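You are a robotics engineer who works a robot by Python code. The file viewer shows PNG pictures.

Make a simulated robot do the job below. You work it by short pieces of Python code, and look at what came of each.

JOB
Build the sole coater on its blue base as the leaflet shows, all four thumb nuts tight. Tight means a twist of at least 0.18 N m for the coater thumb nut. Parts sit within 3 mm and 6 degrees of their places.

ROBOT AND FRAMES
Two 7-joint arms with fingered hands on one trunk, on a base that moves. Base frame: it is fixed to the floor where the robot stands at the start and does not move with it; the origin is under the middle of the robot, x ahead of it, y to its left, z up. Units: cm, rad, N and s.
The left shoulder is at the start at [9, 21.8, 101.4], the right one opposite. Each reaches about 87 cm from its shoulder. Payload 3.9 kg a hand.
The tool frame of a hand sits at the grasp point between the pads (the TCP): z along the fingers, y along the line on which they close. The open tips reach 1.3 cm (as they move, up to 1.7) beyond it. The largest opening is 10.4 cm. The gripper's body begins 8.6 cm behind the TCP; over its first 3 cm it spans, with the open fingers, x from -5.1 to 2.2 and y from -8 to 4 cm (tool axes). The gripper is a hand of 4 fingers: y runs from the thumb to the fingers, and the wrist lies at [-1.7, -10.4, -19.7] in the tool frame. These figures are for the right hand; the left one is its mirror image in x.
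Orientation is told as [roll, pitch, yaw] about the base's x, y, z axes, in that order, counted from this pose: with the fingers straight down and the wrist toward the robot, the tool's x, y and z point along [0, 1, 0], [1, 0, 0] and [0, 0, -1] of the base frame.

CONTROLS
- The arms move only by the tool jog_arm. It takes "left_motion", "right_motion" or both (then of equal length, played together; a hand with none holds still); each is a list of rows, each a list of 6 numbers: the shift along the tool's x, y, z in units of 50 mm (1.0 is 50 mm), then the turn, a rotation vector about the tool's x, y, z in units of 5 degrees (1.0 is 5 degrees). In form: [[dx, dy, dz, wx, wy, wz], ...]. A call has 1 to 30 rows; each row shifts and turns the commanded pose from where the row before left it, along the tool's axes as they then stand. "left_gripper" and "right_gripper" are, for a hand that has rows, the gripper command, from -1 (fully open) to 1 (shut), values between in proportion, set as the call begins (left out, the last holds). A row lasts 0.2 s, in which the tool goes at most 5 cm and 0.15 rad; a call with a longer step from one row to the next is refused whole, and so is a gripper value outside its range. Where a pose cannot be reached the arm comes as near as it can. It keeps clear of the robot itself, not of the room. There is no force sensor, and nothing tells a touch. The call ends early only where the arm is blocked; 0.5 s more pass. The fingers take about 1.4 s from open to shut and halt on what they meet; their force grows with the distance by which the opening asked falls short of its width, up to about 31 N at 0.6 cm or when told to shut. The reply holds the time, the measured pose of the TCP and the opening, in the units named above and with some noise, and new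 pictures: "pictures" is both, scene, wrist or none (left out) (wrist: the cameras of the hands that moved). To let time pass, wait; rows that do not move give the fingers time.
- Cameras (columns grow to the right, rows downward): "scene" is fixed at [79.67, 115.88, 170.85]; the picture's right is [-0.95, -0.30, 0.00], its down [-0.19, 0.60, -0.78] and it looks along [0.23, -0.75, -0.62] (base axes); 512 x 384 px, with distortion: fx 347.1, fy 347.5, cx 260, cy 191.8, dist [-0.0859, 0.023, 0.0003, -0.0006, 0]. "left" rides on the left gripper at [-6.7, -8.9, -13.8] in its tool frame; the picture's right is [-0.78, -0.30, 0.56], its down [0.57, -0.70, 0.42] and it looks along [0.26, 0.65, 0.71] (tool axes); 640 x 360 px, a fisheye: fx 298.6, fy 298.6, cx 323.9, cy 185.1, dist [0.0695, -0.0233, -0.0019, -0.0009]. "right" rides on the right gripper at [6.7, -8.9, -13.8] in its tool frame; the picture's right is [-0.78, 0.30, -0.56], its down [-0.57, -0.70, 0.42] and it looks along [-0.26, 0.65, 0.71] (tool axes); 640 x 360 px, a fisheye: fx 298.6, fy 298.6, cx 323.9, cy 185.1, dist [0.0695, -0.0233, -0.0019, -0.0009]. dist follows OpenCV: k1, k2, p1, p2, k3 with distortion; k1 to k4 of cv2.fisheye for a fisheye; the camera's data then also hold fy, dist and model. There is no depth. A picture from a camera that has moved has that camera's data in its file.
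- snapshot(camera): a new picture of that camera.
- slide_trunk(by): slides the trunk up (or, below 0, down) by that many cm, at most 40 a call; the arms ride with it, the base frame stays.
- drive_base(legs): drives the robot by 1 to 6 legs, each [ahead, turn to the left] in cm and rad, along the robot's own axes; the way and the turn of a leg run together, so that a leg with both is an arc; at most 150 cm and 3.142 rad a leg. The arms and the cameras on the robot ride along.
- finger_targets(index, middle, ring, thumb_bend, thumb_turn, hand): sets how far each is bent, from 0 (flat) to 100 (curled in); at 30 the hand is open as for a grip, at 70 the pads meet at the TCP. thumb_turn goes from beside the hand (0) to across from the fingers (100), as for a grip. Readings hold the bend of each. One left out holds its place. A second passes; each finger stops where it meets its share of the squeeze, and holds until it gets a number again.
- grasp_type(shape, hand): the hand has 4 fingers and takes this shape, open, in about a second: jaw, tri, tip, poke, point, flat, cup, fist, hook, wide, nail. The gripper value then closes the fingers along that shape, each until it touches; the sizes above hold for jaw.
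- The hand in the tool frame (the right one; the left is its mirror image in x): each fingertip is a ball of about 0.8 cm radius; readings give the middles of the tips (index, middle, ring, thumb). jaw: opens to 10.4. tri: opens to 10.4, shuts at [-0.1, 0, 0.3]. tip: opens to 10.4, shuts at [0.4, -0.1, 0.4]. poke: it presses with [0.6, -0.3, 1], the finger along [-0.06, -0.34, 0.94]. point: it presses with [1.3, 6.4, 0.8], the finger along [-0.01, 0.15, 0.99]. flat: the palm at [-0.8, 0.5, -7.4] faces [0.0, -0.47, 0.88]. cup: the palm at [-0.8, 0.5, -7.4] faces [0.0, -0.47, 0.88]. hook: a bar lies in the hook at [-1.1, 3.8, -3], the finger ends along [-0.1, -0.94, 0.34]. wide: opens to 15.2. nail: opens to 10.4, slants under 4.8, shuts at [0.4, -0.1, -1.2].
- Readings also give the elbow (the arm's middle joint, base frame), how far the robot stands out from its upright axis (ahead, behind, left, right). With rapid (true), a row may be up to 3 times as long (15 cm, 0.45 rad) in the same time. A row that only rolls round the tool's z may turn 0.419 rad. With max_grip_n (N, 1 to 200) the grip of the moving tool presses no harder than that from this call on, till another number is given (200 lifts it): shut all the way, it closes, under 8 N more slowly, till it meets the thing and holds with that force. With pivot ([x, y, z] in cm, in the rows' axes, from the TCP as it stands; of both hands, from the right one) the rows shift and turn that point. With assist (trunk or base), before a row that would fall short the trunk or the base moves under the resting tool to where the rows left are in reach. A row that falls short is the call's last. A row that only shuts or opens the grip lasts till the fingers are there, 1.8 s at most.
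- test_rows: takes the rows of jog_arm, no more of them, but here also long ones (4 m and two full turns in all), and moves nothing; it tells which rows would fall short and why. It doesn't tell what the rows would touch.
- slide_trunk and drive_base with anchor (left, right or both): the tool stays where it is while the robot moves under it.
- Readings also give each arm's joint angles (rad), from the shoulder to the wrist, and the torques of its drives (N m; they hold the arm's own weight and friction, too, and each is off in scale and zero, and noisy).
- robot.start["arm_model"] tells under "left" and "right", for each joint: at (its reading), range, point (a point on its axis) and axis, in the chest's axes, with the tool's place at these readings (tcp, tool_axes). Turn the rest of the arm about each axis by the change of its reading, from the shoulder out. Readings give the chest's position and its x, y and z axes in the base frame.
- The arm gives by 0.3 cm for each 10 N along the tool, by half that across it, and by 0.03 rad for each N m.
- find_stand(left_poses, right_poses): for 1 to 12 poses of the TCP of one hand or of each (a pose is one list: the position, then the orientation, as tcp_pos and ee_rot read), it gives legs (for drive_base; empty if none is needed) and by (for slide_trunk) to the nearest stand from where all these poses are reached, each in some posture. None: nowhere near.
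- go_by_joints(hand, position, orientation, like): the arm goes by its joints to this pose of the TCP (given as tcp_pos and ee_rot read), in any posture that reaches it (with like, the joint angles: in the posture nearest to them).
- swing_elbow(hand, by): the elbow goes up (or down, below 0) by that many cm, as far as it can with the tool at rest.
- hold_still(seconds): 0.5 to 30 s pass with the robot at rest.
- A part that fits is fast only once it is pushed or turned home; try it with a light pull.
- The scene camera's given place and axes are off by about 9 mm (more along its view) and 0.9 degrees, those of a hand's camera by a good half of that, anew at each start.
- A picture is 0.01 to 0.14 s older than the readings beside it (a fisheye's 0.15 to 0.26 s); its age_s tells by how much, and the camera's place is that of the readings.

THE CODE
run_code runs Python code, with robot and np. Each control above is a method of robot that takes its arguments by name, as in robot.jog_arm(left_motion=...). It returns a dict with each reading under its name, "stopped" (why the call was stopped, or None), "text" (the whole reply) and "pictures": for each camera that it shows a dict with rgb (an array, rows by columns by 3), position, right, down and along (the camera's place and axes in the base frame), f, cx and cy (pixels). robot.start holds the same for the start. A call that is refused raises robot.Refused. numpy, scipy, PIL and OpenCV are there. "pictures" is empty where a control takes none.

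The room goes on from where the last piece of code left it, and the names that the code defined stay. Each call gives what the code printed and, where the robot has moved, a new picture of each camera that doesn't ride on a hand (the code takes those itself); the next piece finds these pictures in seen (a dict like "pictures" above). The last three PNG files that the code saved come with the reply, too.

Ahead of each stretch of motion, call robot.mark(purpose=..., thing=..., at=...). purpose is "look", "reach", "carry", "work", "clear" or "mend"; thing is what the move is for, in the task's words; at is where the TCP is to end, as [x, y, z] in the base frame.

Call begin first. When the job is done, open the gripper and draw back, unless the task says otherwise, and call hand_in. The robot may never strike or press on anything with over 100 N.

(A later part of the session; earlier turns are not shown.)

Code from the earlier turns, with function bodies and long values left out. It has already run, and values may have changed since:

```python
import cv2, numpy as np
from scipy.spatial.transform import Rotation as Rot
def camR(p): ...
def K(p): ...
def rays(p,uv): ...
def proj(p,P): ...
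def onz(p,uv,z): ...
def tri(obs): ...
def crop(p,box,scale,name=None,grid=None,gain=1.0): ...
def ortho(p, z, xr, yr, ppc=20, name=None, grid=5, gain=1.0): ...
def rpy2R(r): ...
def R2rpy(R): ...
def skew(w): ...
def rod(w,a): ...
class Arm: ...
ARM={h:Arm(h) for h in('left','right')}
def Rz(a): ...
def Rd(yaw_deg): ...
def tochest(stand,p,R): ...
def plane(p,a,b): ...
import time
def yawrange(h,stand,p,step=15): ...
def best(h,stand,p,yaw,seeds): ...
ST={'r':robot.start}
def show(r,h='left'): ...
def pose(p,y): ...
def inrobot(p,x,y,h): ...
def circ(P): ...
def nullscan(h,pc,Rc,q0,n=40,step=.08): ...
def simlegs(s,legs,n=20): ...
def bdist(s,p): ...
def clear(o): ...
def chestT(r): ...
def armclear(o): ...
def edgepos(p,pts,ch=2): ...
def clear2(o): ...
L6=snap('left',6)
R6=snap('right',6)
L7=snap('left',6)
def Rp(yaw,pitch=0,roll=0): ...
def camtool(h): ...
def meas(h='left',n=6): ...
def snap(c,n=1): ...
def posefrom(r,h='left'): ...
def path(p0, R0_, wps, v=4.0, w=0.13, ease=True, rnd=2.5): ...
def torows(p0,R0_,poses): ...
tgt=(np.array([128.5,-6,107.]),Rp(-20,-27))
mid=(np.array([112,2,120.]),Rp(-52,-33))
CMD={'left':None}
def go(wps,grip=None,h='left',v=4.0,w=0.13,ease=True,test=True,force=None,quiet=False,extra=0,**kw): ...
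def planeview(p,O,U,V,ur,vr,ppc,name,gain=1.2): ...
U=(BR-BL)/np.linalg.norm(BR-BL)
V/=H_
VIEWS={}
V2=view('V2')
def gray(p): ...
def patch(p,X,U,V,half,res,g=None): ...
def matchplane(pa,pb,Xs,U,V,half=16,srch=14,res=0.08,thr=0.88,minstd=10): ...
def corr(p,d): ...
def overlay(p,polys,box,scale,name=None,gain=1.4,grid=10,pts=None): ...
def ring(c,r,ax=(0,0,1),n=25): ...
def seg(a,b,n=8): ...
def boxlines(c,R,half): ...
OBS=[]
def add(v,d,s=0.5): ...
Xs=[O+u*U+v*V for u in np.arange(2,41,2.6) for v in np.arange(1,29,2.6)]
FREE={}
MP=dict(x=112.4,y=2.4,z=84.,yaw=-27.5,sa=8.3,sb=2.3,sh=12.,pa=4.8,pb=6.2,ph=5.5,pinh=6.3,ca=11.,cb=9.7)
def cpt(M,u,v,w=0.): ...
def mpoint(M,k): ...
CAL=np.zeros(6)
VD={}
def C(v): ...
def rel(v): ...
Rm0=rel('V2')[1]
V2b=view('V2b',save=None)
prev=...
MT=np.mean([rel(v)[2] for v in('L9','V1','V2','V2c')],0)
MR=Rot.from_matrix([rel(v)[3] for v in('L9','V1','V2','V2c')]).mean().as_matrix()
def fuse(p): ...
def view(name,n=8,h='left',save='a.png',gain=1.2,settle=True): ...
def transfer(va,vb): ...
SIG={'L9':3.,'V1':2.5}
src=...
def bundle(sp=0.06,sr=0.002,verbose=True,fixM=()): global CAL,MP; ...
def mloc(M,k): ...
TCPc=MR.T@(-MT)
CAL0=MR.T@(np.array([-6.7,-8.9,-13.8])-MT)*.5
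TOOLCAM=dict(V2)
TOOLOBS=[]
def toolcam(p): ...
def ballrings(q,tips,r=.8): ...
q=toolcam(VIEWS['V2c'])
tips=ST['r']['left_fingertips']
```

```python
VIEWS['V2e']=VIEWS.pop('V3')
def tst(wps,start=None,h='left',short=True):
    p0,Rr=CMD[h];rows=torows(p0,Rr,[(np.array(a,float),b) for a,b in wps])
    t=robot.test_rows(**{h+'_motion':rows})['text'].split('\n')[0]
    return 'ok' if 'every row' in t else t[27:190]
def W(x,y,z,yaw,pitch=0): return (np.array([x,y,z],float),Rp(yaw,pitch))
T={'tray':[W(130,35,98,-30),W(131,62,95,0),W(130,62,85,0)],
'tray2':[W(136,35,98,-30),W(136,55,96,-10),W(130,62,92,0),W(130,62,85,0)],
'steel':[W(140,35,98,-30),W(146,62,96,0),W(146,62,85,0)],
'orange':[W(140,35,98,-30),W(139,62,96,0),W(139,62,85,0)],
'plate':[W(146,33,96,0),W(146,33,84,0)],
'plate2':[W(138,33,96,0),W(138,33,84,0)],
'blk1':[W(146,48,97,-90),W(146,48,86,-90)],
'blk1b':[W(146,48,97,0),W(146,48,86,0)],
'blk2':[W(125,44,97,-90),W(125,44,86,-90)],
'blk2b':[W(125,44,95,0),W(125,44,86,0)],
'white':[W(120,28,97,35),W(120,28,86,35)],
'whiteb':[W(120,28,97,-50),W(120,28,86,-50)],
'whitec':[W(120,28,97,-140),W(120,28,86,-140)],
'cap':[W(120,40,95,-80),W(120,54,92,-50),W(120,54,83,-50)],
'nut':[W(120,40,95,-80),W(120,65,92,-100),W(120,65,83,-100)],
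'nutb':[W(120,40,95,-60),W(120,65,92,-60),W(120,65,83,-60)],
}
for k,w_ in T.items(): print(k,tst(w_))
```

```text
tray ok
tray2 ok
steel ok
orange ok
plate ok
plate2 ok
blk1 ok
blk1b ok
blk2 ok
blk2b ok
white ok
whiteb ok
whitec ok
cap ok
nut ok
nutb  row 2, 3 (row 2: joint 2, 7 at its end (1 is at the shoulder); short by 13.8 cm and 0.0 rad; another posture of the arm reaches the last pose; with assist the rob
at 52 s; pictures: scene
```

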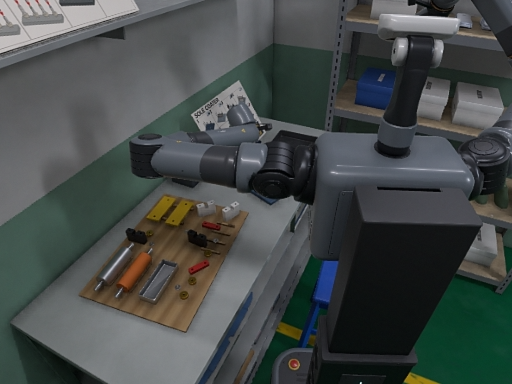

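```python
r=go([W(131,36,98,-32),W(131,62,94,0)])
if r:
    r=robot.grasp_type(shape='tri',hand='left');ST['r']=r;print(r['left_fingertips'],r['left_bend'],r['left_finger_gap'])
    V3=view('V3',settle=False)
    ortho(C('V3'),83,(108,155),(30,80),24,'b.png',5,1.3)
```

```text
t 55.0 rows 14 tcp [130.9, 62.01, 93.85] [-0.2  0.   0.1] err [-0.1   0.01 -0.15] gap 10.38 q [0.513, 2.428, -2.136, 2.285, -0.429, -0.552, 3.032] elbow [114.02, 70.59, 146.8]
[[-1.14, 5.84, 0.32], [1.05, 6.03, 0.37], [3.01, -0.74, -4.97], [0.01, -5.93, 0.05]] [30.0, 30.0, 92.0, 30.0, 98.0] 10.38
at 56 s; pictures: scene, a.png, b.png
```

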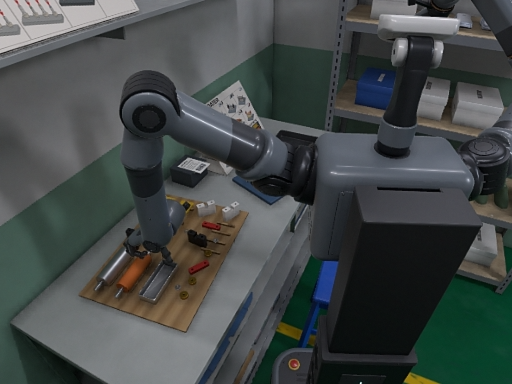

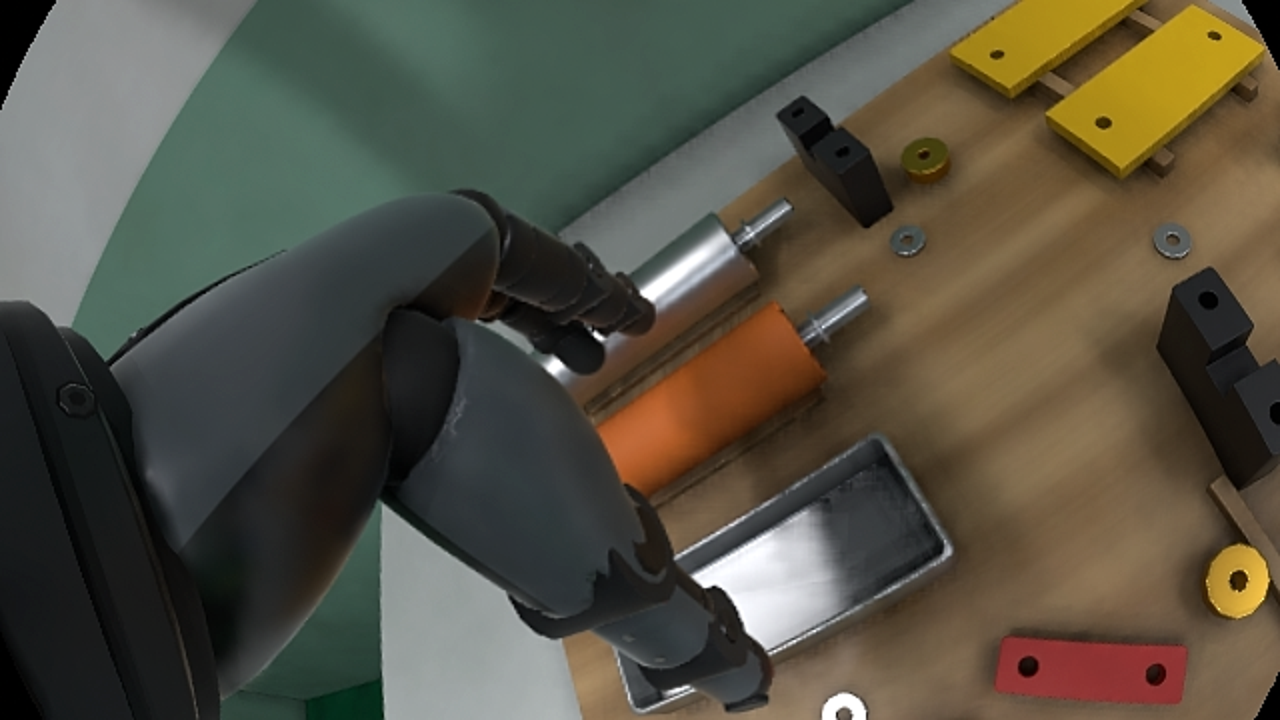

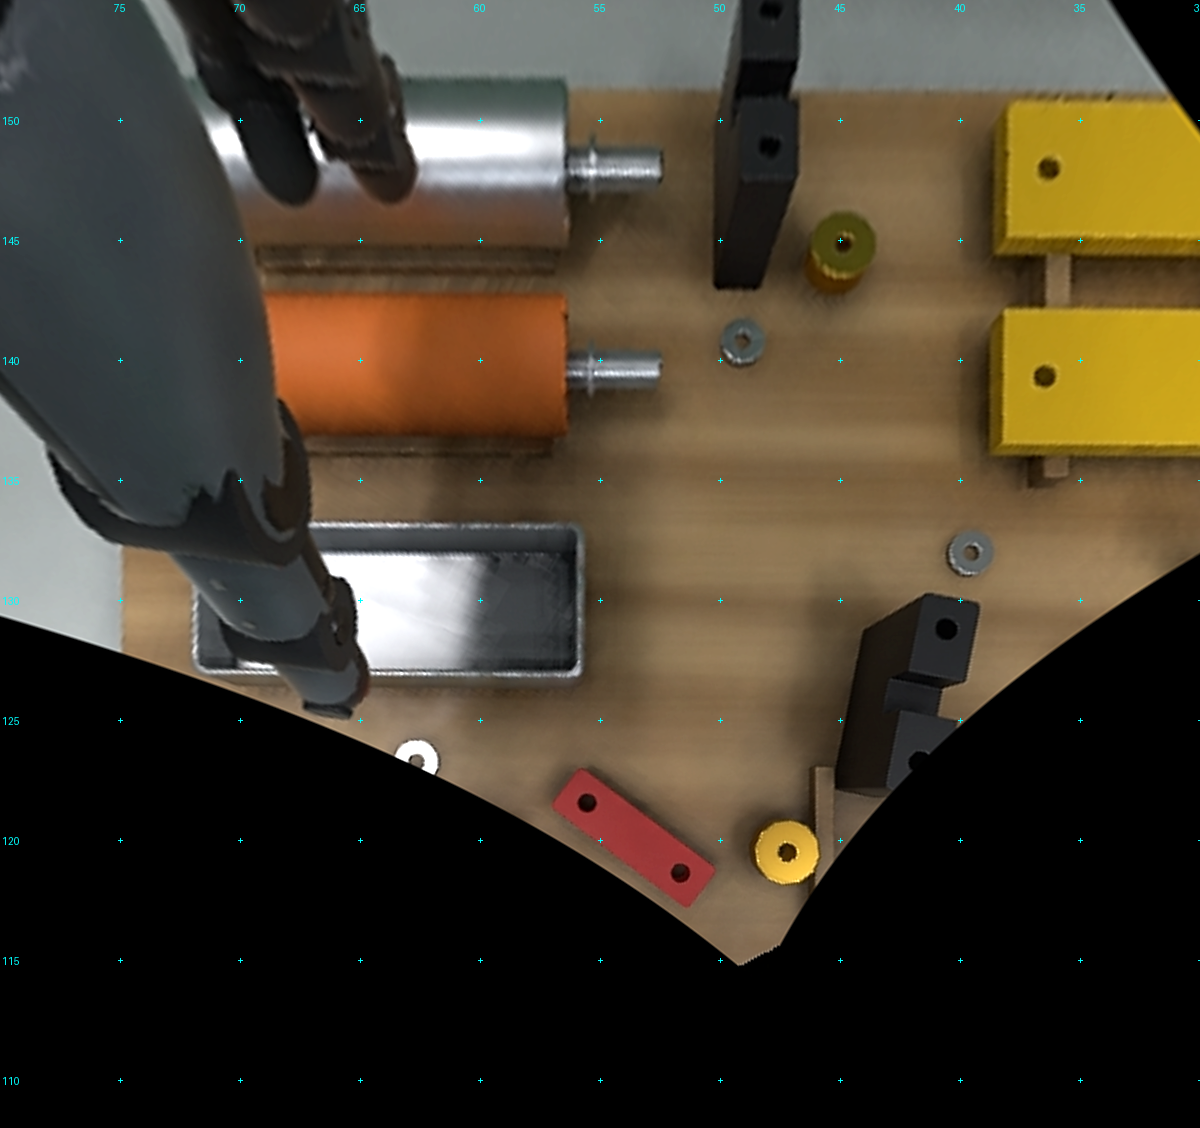

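```python
crop(V3,(290,200,490,360),6.5,'a.png',10,1.3)
crop(L6,(450,50,640,270),5.5,'b.png',10,1.3)
crop(R6,(170,100,370,340),5,'c.png',10,1.3)
```

```text
at 56 s; pictures: a.png, b.png, c.png
```

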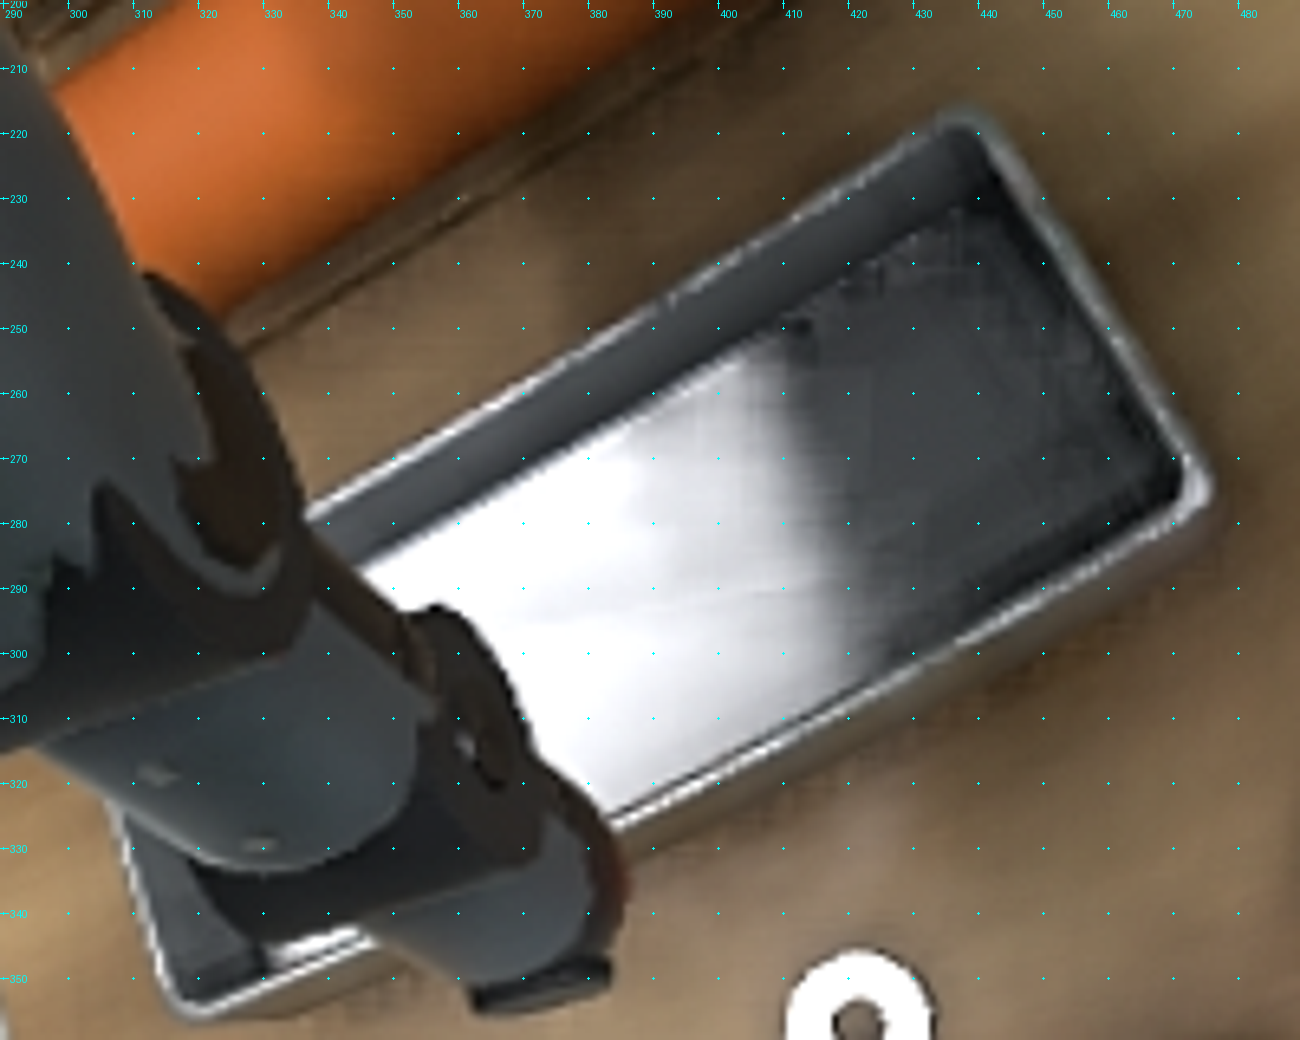

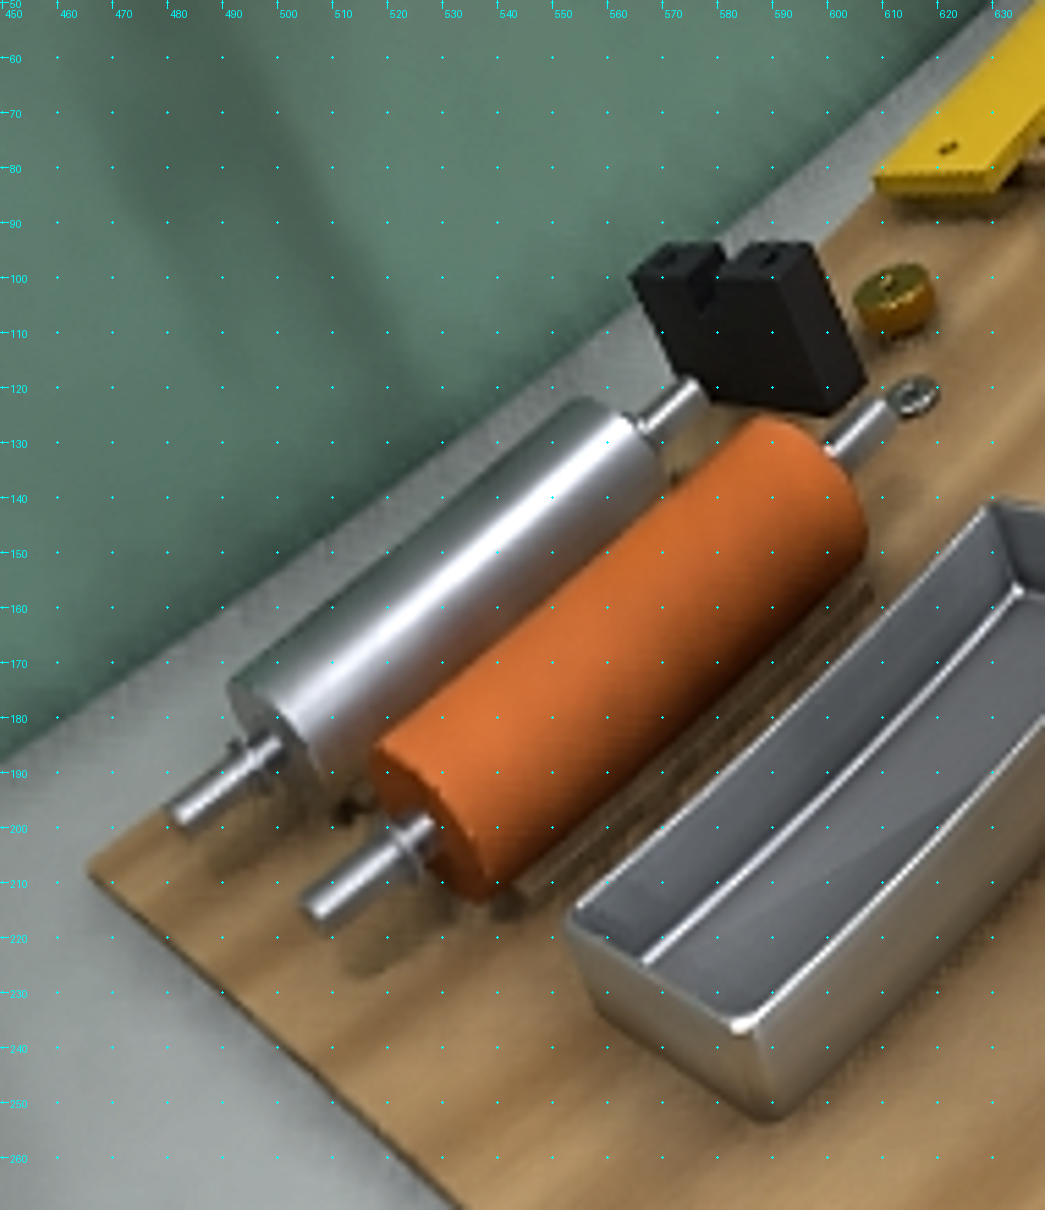

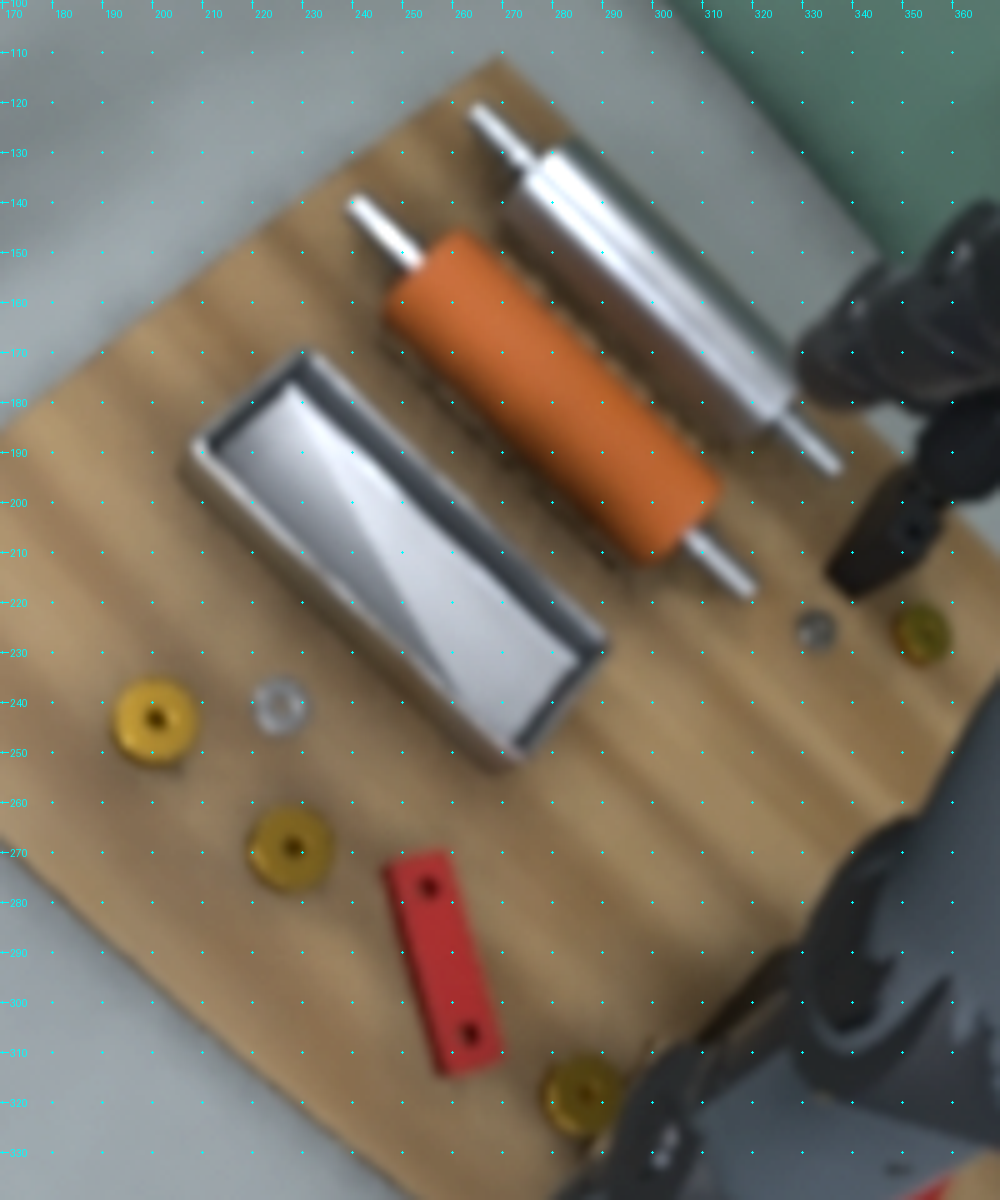

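```python
def blob(p,uv,r=5,dark=True,it=3):
    g=gray(p);u,v=uv
    for _ in range(it):
        xs,ys=np.meshgrid(np.arange(-r,r+.01,.5),np.arange(-r,r+.01,.5));m=np.hypot(xs,ys)<=r
        a=cv2.remap(g,(xs+u).astype(np.float32),(ys+v).astype(np.float32),cv2.INTER_LINEAR)
        if not dark: a=-a
        rim=np.median(a[m&(np.hypot(xs,ys)>r*.8)]);lo=np.percentile(a[m],5)
        w_=np.clip((rim-a)/(rim-lo+1e-6)-.25,0,.5)*m
        u+= (w_*xs).sum()/w_.sum();v+=(w_*ys).sum()/w_.sum()
    return np.array([u,v])
for nm,p in(('L6',L6),('L7',L7)):
    p['raw']={k:p[k] for k in('position','right','down','along')};VIEWS[nm]=p;SIG[nm]=2.5
def addfree(k,obs,s=0.5):
    X,e=tri([(C(v),uv) for v,uv in obs.items()]);FREE[k]=X
    for v,uv in obs.items(): OBS.append((v,k,np.array(uv,float),s))
    print(k,X,e)
addfree('pl1a',{'V3':blob(V3,(497.8,27.2)),'L6':(622,76.3)})
addfree('nutA',{'V3':(461.3,76.8),'L6':(611,100.7)})
addfree('wshA',{'V3':(453.8,119.8),'L6':(615.3,121.3)})
addfree('bk1a',{'V3':(398.8,56.2),'L6':(571.5,96.5)})
addfree('bk1b',{'V3':(420.8,75.2),'L6':(589.7,96.3)})
addfree('trFR',{'V3':(438.5,215.5),'L6':(630,140)},1)
addfree('trNL',{'V3':(316,356),'L6':(585,237.5)},1)
print('board corner',tri([(C('L6'),(465,207.5)),(R6,(269.5,110.5)),(C('L7'),(525,313))]))
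print(onz(C('V2c'),[(462.5,346.5),(232.5,321)],82.8))
```

```text
pl1a [145.329  38.116  85.36 ] [0.11, 0.11]
nutA [142.993  45.66   84.926] [0.08, 0.08]
wshA [140.218  49.117  83.496] [0.1, 0.1]
bk1a [147.895  49.386  87.918] [0.08, 0.08]
bk1b [143.454  49.386  87.896] [0.11, 0.11]
trFR [131.751  55.729  85.72 ] [0.12, 0.12]
trNL [126.446  70.185  85.4  ] [0.21, 0.21]
board corner (array([150.86 ,  74.745,  83.153]), [0.16, 0.28, 0.24])
[[113.328  23.574  82.8  ]
 [150.186  23.577  82.8  ]]
at 56 s; pictures: none, as the robot has not moved
```

```python
det=bundle()
print({k:FREE[k].round(2) for k in('pl1a','nutA','wshA','bk1a','bk1b','trFR','trNL')})
ortho(C('V3'),85.6,(123,138),(53,73),55,'a.png',1,1.3)
M=MP
def ocoater(p,w,ur,vr,ppc,name,gain=1.5,M=None,grid=1):
    M=M or MP
    q=dict(p);Rr=Rz(-np.radians(M['yaw']));q['position']=Rr@(np.array(p['position'])-[M['x'],M['y'],M['z']])
    for k in('right','down','along'): q[k]=Rr@np.array(p[k])
    return ortho(q,w,ur,vr,ppc,name,grid,gain) if name!='cam' else q
ocoater(C('V2c'),0.3,(-8,8),(-6,6),70,'b.png',2.0)
ocoater(C('V1'),0.3,(-8,8),(-6,6),70,'c.png',2.0)
```

```text
CAL [-0.19   0.156 -0.077] [-0.491  0.212 -0.269] sd [0.234 0.219 0.207] [0.19  0.174 0.207] cam in tool [ -6.55   -9.076 -13.57 ]
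{'x': (112.22, 0.21), 'y': (2.36, 0.22), 'z': (83.15, 0.47), 'yaw': (-27.36, 0.28), 'sa': (8.91, 0.09), 'sb': (2.35, 0.03), 'sh': (11.99, 0.14), 'pa': (5.14, 0.05), 'pb': (6.75, 0.07), 'ph': (5.62, 0.08), 'pinh': (6.72, 0.09), 'ca': (11.65, 0.12), 'cb': (10.09, 0.11)}
L6 7 rms 0.26 max 0.90 tcp shift [0.073 0.046 0.027] [ 0.031 -0.003  0.094]
L9 52 rms 0.06 max 0.16 tcp shift [-0.133  0.046  0.135] [0.156 0.126 0.555]
V1 74 rms 0.15 max 0.73 tcp shift [-0.035 -0.089  0.086] [ 0.08   0.094 -0.267]
V2c 74 rms 0.20 max 0.87 tcp shift [ 0.02   0.009 -0.029] [-0.06  -0.006 -0.023]
V3 7 rms 0.20 max 0.64 tcp shift [-0.012 -0.007 -0.004] [-0.005 -0.003 -0.034]
{'pl1a': array([145.46,  38.19,  85.2 ]), 'nutA': array([143.08,  45.73,  84.77]), 'wshA': array([140.3 ,  49.19,  83.35]), 'bk1a': array([148.02,  49.45,  87.73]), 'bk1b': array([143.57,  49.45,  87.72]), 'trFR': array([131.82,  55.79,  85.58]), 'trNL': array([126.49,  70.23,  85.27])}
at 56 s; pictures: a.png, b.png, c.png
```

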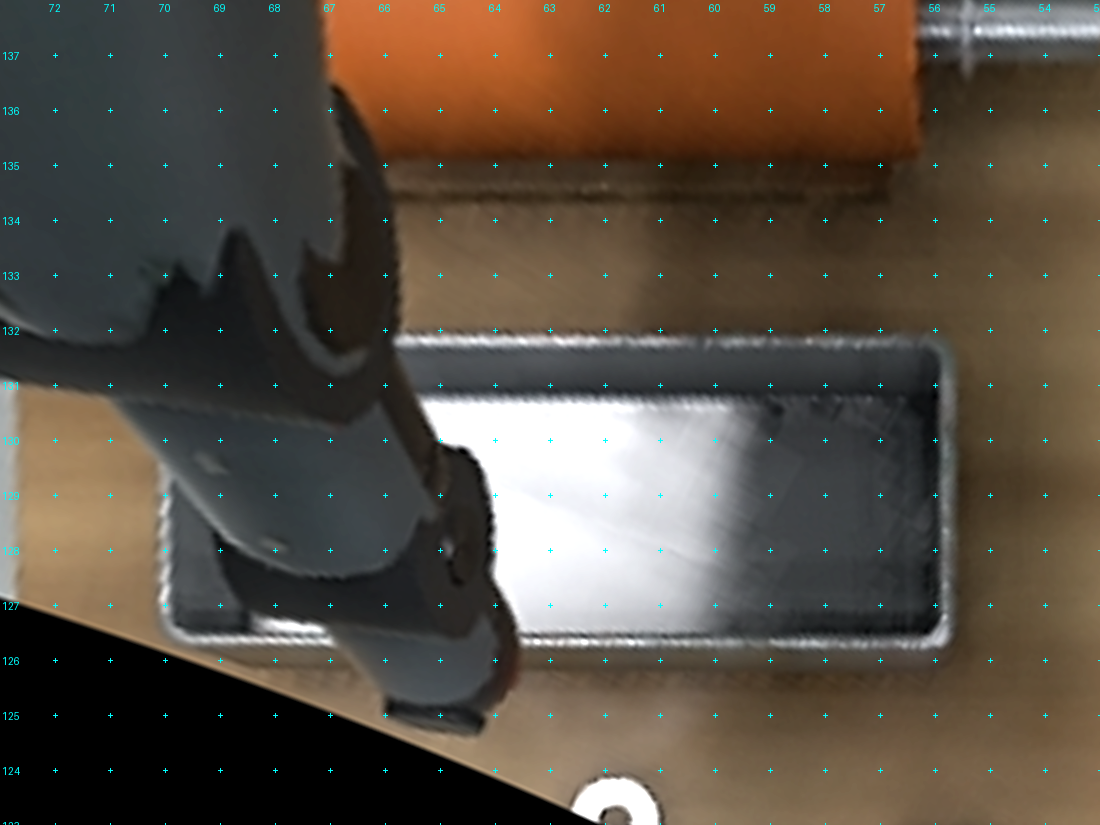

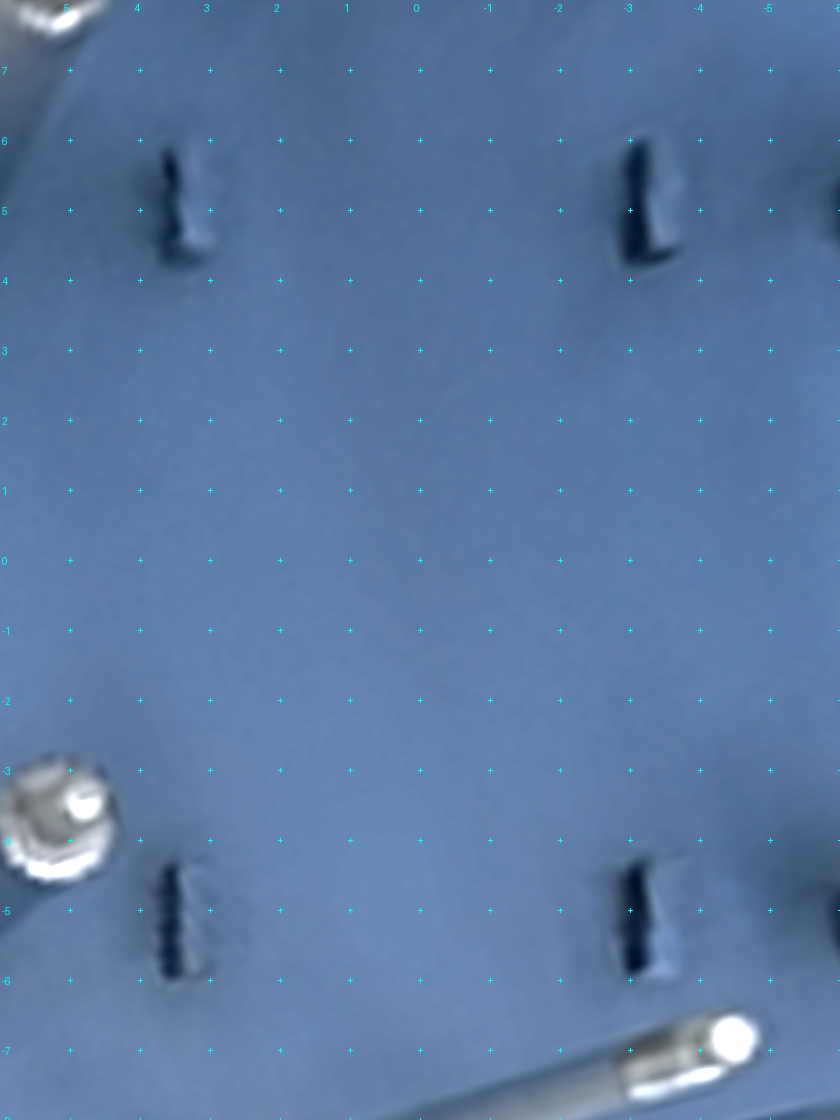

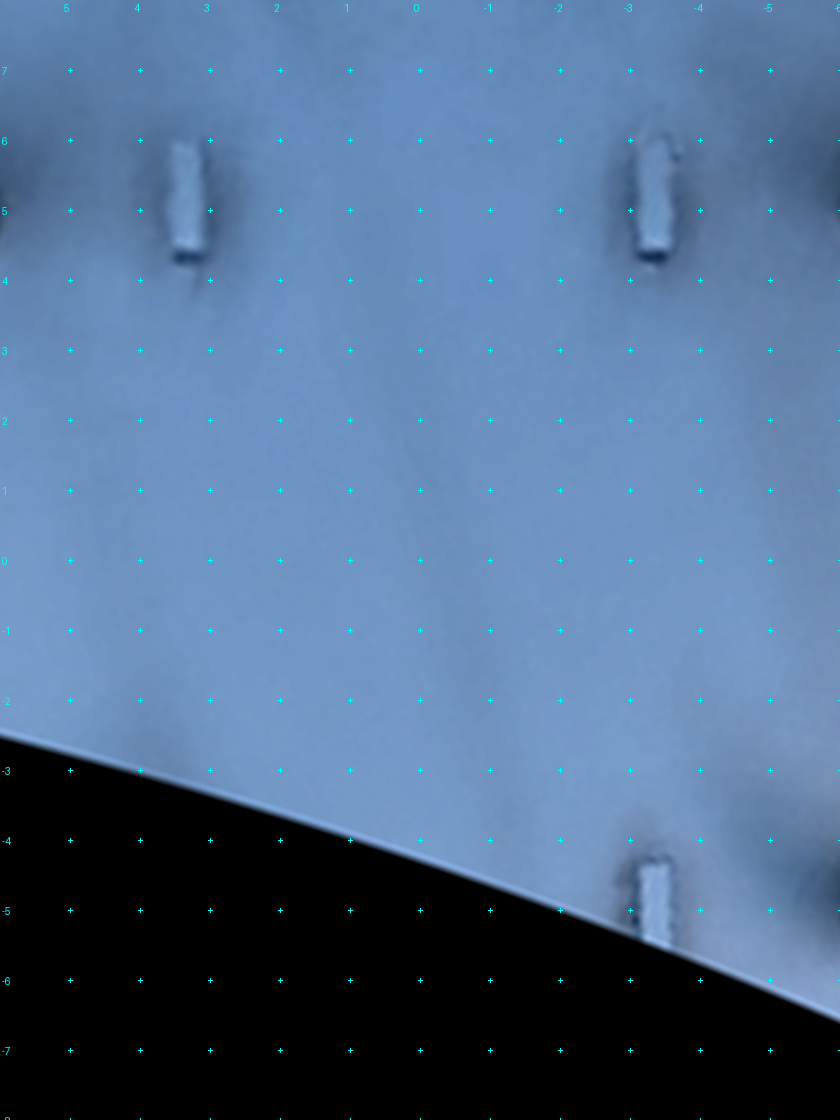

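```python
def gv(gap): return float(np.clip(1-2*gap/10.4,-1,1))
def grip(val,force=None,h='left',n=1):
    a={h+'_motion':[[0.]*6]*n,h+'_gripper':float(val)}
    if force is not None: a['max_grip_n']=force
    r=robot.jog_arm(**a);ST['r']=r
    print('t',r['time_s'],'gap',r[h+'_finger_gap'],'tips',r[h+'_fingertips'],'bend',r[h+'_bend'],'tcp',r[h+'_tcp_pos'],r['stopped']);return r
robot.mark(purpose='reach',thing='tray',at=[129.1,62.9,85.1])
r=go([W(129.1,62.9,90.5,0),W(129.1,62.9,85.1,0)],grip=gv(7.0),v=2.2)
print(r['left_fingertips'])
V4=view('V4')
```

```text
NOT RUN: left hand would fall short: row 5, 6 (row 5: joint 3, 7 at its end (1 is at the shoulder); short by 2.1 cm and 0.0 rad; another posture of the arm reaches the last pose; with assist the robot looks for a place from which the rows are in reach)
left fingertips at the last pose, as now bent (base frame): [[134.9, 61.7, 84.7], [135.0, 64.0, 84.5], [128.3, 65.9, 89.8], [123.0, 62.9, 84.9]]
Traceback (most recent call last):
  File "code43", line 10, in <module>
    print(r['left_fingertips'])
          ~^^^^^^^^^^^^^^^^^^^
TypeError: 'NoneType' object is not subscriptable
at 56 s; pictures: scene
```

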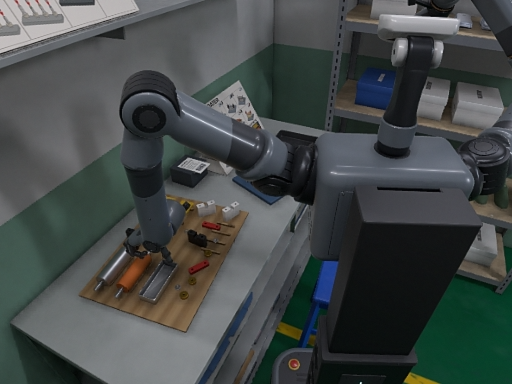

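```python
STAND=(71.6,59.87,np.radians(-75.75),128.8)
def world(pc): return Rz(STAND[2])@pc+[STAND[0],STAND[1],STAND[3]]
qn=np.array(ST['r']['left_joint angles']);print(qn,world(ARM['left'].fk(qn)[0]))
def scan(p,R,q0,k=4):
    out=nullscan('left',*tochest(STAND,p,R),q0,n=70)
    for q in out[::k]:
        t,R_,Ps,As=ARM['left'].fk(q);a=ARM['left'];print('  ',q.round(2),'elbow',world(Ps[3]).round(0),'marg %.2f'%np.minimum(q-a.rg[:,0],a.rg[:,1]-q).min())
for p in((131,62,94),(129.1,62.9,85.1)):
    print(p);scan(p,Rp(0),qn)
```

```text
[ 0.511  2.428 -2.135  2.285 -0.428 -0.552  3.03 ] [130.941  62.107  94.   ]
(131, 62, 94)
   [ 0.57  2.44 -2.18  2.29 -0.4  -0.55  2.97] elbow [114.  71. 147.] marg 0.03
   [ 0.77  2.49 -2.33  2.29 -0.33 -0.55  2.79] elbow [112.  74. 146.] marg 0.07
(129.1, 62.9, 85.1)
at 56 s; pictures: none, as the robot has not moved
```

```python
rng=np.random.default_rng(0)
def families(p,R,n=14):
    a=ARM['left'];pc,Rc_=tochest(STAND,p,R);fams=[]
    for i in range(n):
        s0=a.rg[:,0]+(a.rg[:,1]-a.rg[:,0])*rng.uniform(.15,.85,7)
        q,e,er=a.ik(pc,Rc_,s0,it=80,marg=.06)
        if e>.2 or er>.01: continue
        if any(np.abs(np.array(f)-q).max(1).min()<.2 for f in fams): continue
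        f=nullscan('left',pc,Rc_,q,n=80)
        if f: fams.append(f)
    return fams
def showfam(p,R,k=6):
    a=ARM['left']
    for f in families(p,R):
        print(' family',len(f))
        for q in f[::k]+[f[-1]]:
            Ps=a.fk(q)[2];print('    ',q.round(2),'elbow',world(Ps[3]).round(0),'marg %.2f'%np.minimum(q-a.rg[:,0],a.rg[:,1]-q).min())
for p in((131,62,94),(129.1,62.9,85.1)):
    print(p);showfam(p,Rp(0))
```

```text
(131, 62, 94)
 family 89
     [-1.12  0.3   0.54  2.38  0.22 -1.1   1.07] elbow [ 94.  86. 116.] marg 0.03
     [-0.89  0.06  0.65  2.38  0.17 -1.22  0.77] elbow [ 90.  80. 109.] marg 0.13
     [-0.62 -0.13  0.83  2.38  0.11 -1.31  0.48] elbow [ 88.  73. 104.] marg 0.13
     [-0.33 -0.25  1.05  2.37  0.03 -1.38  0.22] elbow [ 88.  65. 101.] marg 0.14
     [-0.02 -0.31  1.3   2.36 -0.05 -1.41 -0.02] elbow [ 89.  57. 100.] marg 0.09
     [ 0.29 -0.29  1.56  2.34 -0.14 -1.43 -0.27] elbow [ 91.  49. 101.] marg 0.11
     [ 0.59 -0.19  1.8   2.32 -0.24 -1.42 -0.52] elbow [ 95.  43. 104.] marg 0.20
     [ 0.87 -0.03  2.    2.29 -0.35 -1.38 -0.78] elbow [ 99.  37. 109.] marg 0.23
     [ 1.11  0.19  2.16  2.25 -0.46 -1.31 -1.06] elbow [105.  33. 116.] marg 0.26
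     [ 1.33  0.44  2.27  2.22 -0.56 -1.21 -1.35] elbow [110.  32. 124.] marg 0.29
     [ 1.54  0.72  2.32  2.2  -0.64 -1.08 -1.64] elbow [115.  35. 132.] marg 0.24
     [ 1.77  0.98  2.31  2.18 -0.69 -0.94 -1.93] elbow [118.  41. 139.] marg 0.25
     [ 2.03  1.22  2.22  2.16 -0.7  -0.81 -2.21] elbow [119.  48. 144.] marg 0.35
     [ 2.34  1.38  2.04  2.15 -0.66 -0.72 -2.46] elbow [119.  54. 147.] marg 0.36
     [ 2.68  1.47  1.8   2.15 -0.59 -0.67 -2.68] elbow [119.  59. 148.] marg 0.29
     [ 2.91  1.5   1.63  2.15 -0.54 -0.64 -2.81] elbow [118.  62. 148.] marg 0.06
 family 2
     [-0.14 -0.29  1.61  2.31 -2.83  1.4   2.91] elbow [ 89.  61. 101.] marg 0.04
     [-0.19 -0.28  1.57  2.31 -2.81  1.39  2.95] elbow [ 89.  62. 101.] marg 0.05
 family 12
     [-0.64 -0.1   1.2   2.27 -2.67  1.29 -2.94] elbow [ 89.  75. 105.] marg 0.06
     [-0.9   0.1   1.02  2.24 -2.59  1.19 -2.67] elbow [ 91.  82. 110.] marg 0.25
     [-1.09  0.3   0.91  2.22 -2.52  1.09 -2.43] elbow [ 94.  86. 116.] marg 0.06
 family 9
     [ 0.48  2.42 -1.71  2.31 -2.83  0.56 -0.66] elbow [115.  69. 147.] marg 0.03
     [ 0.78  2.49 -1.95  2.28 -2.73  0.55 -0.92] elbow [113.  73. 146.] marg 0.07
     [ 0.87  2.53 -2.02  2.27 -2.69  0.55 -1.02] elbow [112.  74. 145.] marg 0.04
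 family 17
     [-0.77  2.53 -1.09  2.23 -0.65 -0.67 -2.38] elbow [117.  53. 146.] marg 0.04
     [-0.45  2.43 -1.33  2.25 -0.61 -0.62 -2.62] elbow [117.  59. 148.] marg 0.13
     [-0.12  2.39 -1.6   2.27 -0.55 -0.59 -2.83] elbow [116.  63. 148.] marg 0.17
     [ 0.09  2.39 -1.78  2.27 -0.52 -0.57 -2.97] elbow [116.  65. 148.] marg 0.03
 family 7
     [ 0.59  2.44 -2.19  2.29 -0.39 -0.55  2.96] elbow [114.  71. 147.] marg 0.04
     [ 0.87  2.53 -2.41  2.3  -0.28 -0.56  2.68] elbow [111.  75. 145.] marg 0.03
     [ 0.87  2.53 -2.41  2.3  -0.28 -0.56  2.68] elbow [111.  75. 145.] marg 0.03
(129.1, 62.9, 85.1)
 family 23
     [ 1.21  0.49  2.53  2.11 -0.33 -1.14 -1.52] elbow [111.  35. 120.] marg 0.04
     [ 1.06  0.19  2.4   2.13 -0.24 -1.17 -1.21] elbow [105.  34. 114.] marg 0.17
     [ 0.87 -0.07  2.23  2.16 -0.16 -1.19 -0.91] elbow [ 98.  37. 109.] marg 0.33
     [ 0.64 -0.27  2.01  2.18 -0.1  -1.18 -0.63] elbow [ 92.  42. 105.] marg 0.13
     [ 0.46 -0.37  1.83  2.2  -0.07 -1.16 -0.46] elbow [ 89.  46. 103.] marg 0.03
 family 19
     [-0.47 -0.36  0.91  2.21  0.   -1.06  0.28] elbow [ 84.  67. 103.] marg 0.04
     [-0.73 -0.21  0.67  2.2   0.01 -1.01  0.56] elbow [ 85.  74. 106.] marg 0.20
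     [-0.94  0.01  0.48  2.19  0.01 -0.95  0.87] elbow [ 88.  80. 110.] marg 0.21
     [-1.1   0.27  0.34  2.17 -0.02 -0.89  1.2 ] elbow [ 93.  85. 115.] marg 0.05
     [-1.1   0.27  0.34  2.17 -0.02 -0.89  1.2 ] elbow [ 93.  85. 115.] marg 0.05
 family 18
     [ 1.9   1.7   2.52  2.02 -0.51 -0.84 -2.74] elbow [123.  60. 139.] marg 0.04
     [ 2.25  1.8   2.23  2.01 -0.49 -0.81 -2.86] elbow [122.  63. 139.] marg 0.14
     [ 2.6   1.83  1.92  1.99 -0.47 -0.8  -2.92] elbow [122.  64. 139.] marg 0.08
     [ 2.89  1.84  1.64  1.99 -0.45 -0.79 -2.95] elbow [121.  65. 139.] marg 0.05
 family 13
     [-0.74 -0.19  1.02  2.12 -2.73  0.99 -2.93] elbow [ 86.  75. 106.] marg 0.07
     [-0.95  0.04  0.82  2.1  -2.71  0.93 -2.63] elbow [ 89.  82. 111.] marg 0.15
     [-1.11  0.31  0.68  2.09 -2.71  0.87 -2.3 ] elbow [ 94.  86. 116.] marg 0.04
     [-1.11  0.31  0.68  2.09 -2.71  0.87 -2.3 ] elbow [ 94.  86. 116.] marg 0.04
at 56 s; pictures: none, as the robot has not moved
```

```python
def simpath(q,poses,stand=None,sub=3,Wt=None,k0=0.,qref=None,lim=.02):
    a=ARM['left'];stand=stand or STAND;q=np.array(q,float);Q=[];E=[]
    Wt=np.ones(7) if Wt is None else np.array(Wt)
    for p,R in poses:
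        pc,Rc_=tochest(stand,p,R)
        for k in range(sub+2):
            t,Rr_,Ps,As=a.fk(q);e=np.r_[(pc-t)/30,Rot.from_matrix(Rc_@Rr_.T).as_rotvec()]
            if k<sub: e=e/(sub-k)
            J=np.r_[np.cross(As,t-Ps).T/30,As.T];w_=Wt.copy()
            for _ in range(3):
                Jw=J*w_;Ji=w_[:,None]*(Jw.T@np.linalg.inv(Jw@Jw.T+1e-4*np.eye(6)));dq=Ji@e
                if k0 and k<sub: dq=dq+(np.eye(7)-Ji@J)@(k0*(qref-q)*(w_>0))
                hit=((q+dq>a.rg[:,1]-lim)|(q+dq<a.rg[:,0]+lim))&(w_>0)
                if not hit.any(): break
                w_[hit]=0
            q=np.clip(q+dq,a.rg[:,0],a.rg[:,1])
        Q.append(q.copy());E.append(np.linalg.norm(a.fk(q)[0]-pc))
    return np.array(Q),np.array(E)
cases=[([0.667,0.213,-0.209,2.164,0.108,-1.4,0.323],(np.array([96.66,2.1,130.72]),Rp(-90.8,-39.9)),[mid,tgt],[0.857,0.274,-0.138,0.88,-0.656,-1.244,1.264]),
([0.857,0.274,-0.138,0.88,-0.656,-1.244,1.264],tgt,[W(119,8,105,-15,-8)],[0.506,0.206,-0.12,1.613,-0.48,-1.775,1.086]),
([0.742,0.983,-0.82,1.803,0.431,-1.822,1.784],W(119,8,105,-15,-8),[W(118,17,104,-62)],[0.243,1.581,-0.525,2.239,0.768,-1.038,1.244]),
([0.243,1.581,-0.525,2.239,0.768,-1.038,1.244],W(118,17,104,-62),[W(131,36,98,-32),W(131,62,94,0)],[0.513,2.428,-2.136,2.285,-0.429,-0.552,3.03])]
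for q0,s_,w_,q1 in cases:
    Q,E=simpath(q0,path(*s_,w_));print(Q[-1].round(2),'obs',q1,E.max().round(2))
```

```text
[ 0.86  0.28 -0.14  0.87 -0.65 -1.24  1.26] obs [0.857, 0.274, -0.138, 0.88, -0.656, -1.244, 1.264] 0.0
[ 0.52  0.1  -0.02  1.59 -0.6  -1.73  1.  ] obs [0.506, 0.206, -0.12, 1.613, -0.48, -1.775, 1.086] 0.0
[ 0.24  1.58 -0.51  2.24  0.78 -1.04  1.23] obs [0.243, 1.581, -0.525, 2.239, 0.768, -1.038, 1.244] 0.0
[ 0.57  2.44 -2.18  2.29 -0.4  -0.55  2.97] obs [0.513, 2.428, -2.136, 2.285, -0.429, -0.552, 3.03] 0.0
at 56 s; pictures: none, as the robot has not moved
```

```python
a=ARM['left']
def marg(Q): 
    m=np.minimum(Q-a.rg[:,0],a.rg[:,1]-Q);i=np.unravel_index(m.argmin(),m.shape);return m.min(),i[1]+1
cM=lambda u,v,w: cpt(MP,u,v,w)
H0=W(116,12,101,-70)
TASK={'tray':[W(131,36,95,-32),W(129,63,92,0),W(129,63,85,0)],
'steel':[W(140,35,96,-30),W(146,63,94,0),W(146,63,85,0)],
'orng':[W(137,35,96,-30),W(137.5,63,94,0),W(137.5,63,85,0)],
'plate':[W(146,33,94,0),W(146,33,85,0)],
'blk1':[W(146,49,95,-90),W(146,49,86,-90)],
'blk2':[W(125,44,95,-90),W(125,44,86,-90)],
'white':[W(120,28,96,35),W(120,28,86,35)],
'whitc':[W(120,28,96,-140),W(120,28,86,-140)],
'cap':[W(122,40,94,-60),W(120,54,90,-40),W(120,54,84,-40)],
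'nut':[W(120,40,94,-90),W(120,65,90,-115),W(120,65,84,-115)],
'trayP':[(cM(0,0,19),Rp(-117)),(cM(0,0,2),Rp(-117))],
'platP':[(cM(0,-6.7,19),Rp(-117)),(cM(0,-6.7,7),Rp(-117))],
'farB':[(cM(8.9,0,19),Rp(-27)),(cM(8.9,0,4),Rp(-27))],
'nearB':[(cM(-8.9,0,19),Rp(-27)),(cM(-8.9,0,4),Rp(-27))],
'farN':[(cM(8.9,-2.3,13),Rp(-60)),(cM(8.9,-2.3,13),Rp(10)),(cM(8.9,-2.3,13),Rp(-60)),(cM(8.9,-2.3,13),Rp(-125))],
}
print(' '*22,'  '.join('%9s'%k for k in TASK))
t0=time.time()
for zc in(129,137):
    st=STAND[:3]+(zc,)
    fam=nullscan('left',*tochest(st,*H0),[0.4,0.8,-.3,2.0,.6,-1.5,.8],n=60)
    ez=np.array([a.fk(q)[2][3][2]+zc for q in fam])
    for dz in(-22,-18,-13,-7):
        i=np.abs(ez-(zc+dz)).argmin();q0=fam[i];o=[]
        for k,w_ in TASK.items():
            Q,E=simpath(q0,path(*H0,w_,v=5,w=.2),st,sub=1);m,j=marg(Q);emin=min(a.fk(q)[2][3][2]+zc for q in Q[::2])
            o.append('%4.2f/%d/%3d'%(m,j,emin) if E.max()<.3 else '   fail   ')
        print(zc,'elb %.0f'%ez[i],'q2 %.2f'%q0[1],' ',' '.join(o))
print(time.time()-t0)
```

```text
tray      steel       orng      plate       blk1       blk2      white      whitc        cap        nut      trayP      platP       farB      nearB       farN
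129 elb 107 q2 0.67   0.12/1/106 0.44/4/106 0.32/4/106 0.50/4/105 0.40/4/107 0.16/4/106 0.03/6/100 0.42/4/107    fail    0.03/1/106 0.53/4/107 0.55/4/107 0.44/6/107 0.13/6/104 0.38/4/107
129 elb 111 q2 0.87   0.05/1/110 0.34/1/110 0.17/1/110 0.48/4/108 0.39/4/111 0.14/1/111    fail    0.41/4/111    fail    0.05/1/111 0.51/4/110 0.53/4/111 0.45/6/110 0.12/6/106 0.43/4/110
129 elb 116 q2 1.08   0.05/1/112 0.16/1/115 0.08/1/113 0.46/4/112 0.32/1/116 0.08/1/116 0.04/6/111 0.40/4/116    fail    0.05/1/114 0.50/4/112 0.51/4/115 0.48/6/112 0.14/6/108 0.45/6/114
129 elb 122 q2 1.30   0.06/1/112 0.05/1/119 0.03/1/115 0.43/4/119 0.38/4/123    fail    0.04/6/115 0.38/4/122    fail       fail    0.48/4/115 0.49/4/117 0.51/4/114 0.18/6/111 0.45/6/116
137 elb 115 q2 0.71   0.08/1/114 0.41/1/115 0.25/1/115 0.61/4/113 0.52/1/115 0.14/1/115 0.07/6/108 0.54/4/115 0.10/1/115 0.06/1/115 0.64/4/115 0.66/4/115 0.39/4/114 0.32/6/111    fail   
137 elb 119 q2 0.91   0.05/1/119 0.26/1/119 0.12/1/119 0.60/4/116 0.38/1/119 0.22/1/119 0.02/6/108 0.53/4/119 0.05/1/119    fail    0.63/4/118 0.64/4/119 0.44/4/117 0.30/6/112    fail   
137 elb 124 q2 1.12   0.03/1/121 0.04/1/124 0.03/1/123 0.58/4/120 0.47/1/125    fail    0.11/6/117 0.51/4/125 0.08/1/118    fail    0.61/4/120 0.63/4/123 0.49/4/120 0.31/6/115    fail   
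137 elb 130 q2 1.31      fail       fail       fail    0.56/4/125 0.39/1/125    fail    0.03/6/117 0.50/4/131 0.14/7/130    fail    0.59/4/123 0.61/4/125 0.55/4/121 0.35/6/118    fail   
2.6535983085632324
at 56 s; pictures: none, as the robot has not moved
```

```python
def trunk(by):
    z0=np.array(ST['r']['left_tcp_pos'])
    r=robot.slide_trunk(by=by);ST['r']=r;d=np.array(r['left_tcp_pos'])-z0
    CMD['left']=(CMD['left'][0]+[0,0,by],CMD['left'][1])
    global STAND
    STAND=STAND[:3]+(STAND[3]+by,)
    print('t',r['time_s'],'trunk moved',d,'tcp',r['left_tcp_pos'],'chest',r['chest position'],r['stopped']);return r
r=go([W(129.2,62.9,90.5,0)],grip=gv(7.0),v=2.2,extra=2)
if r:
    print(r['left_fingertips'])
    r=trunk(-5.2)
    V4=view('V4')
```

```text
t 57.4 rows 5 tcp [129.11, 62.87, 90.49] [-0.1  0.   0.1] err [-0.09 -0.03 -0.01] gap 7.08 q [0.731, 2.337, -2.396, 2.244, -0.478, -0.656, 3.014] elbow [115.44, 71.98, 143.68]
[[-1.19, 4.28, 0.41], [1.12, 4.24, 0.33], [2.93, -0.72, -5.4], [-0.05, -4.33, 0.26]]
t 58.6 trunk moved [ 0.06  0.04 -5.13] tcp [129.17, 62.91, 85.36] chest [71.63, 59.87, 123.68] None
at 59 s; pictures: scene, a.png
```

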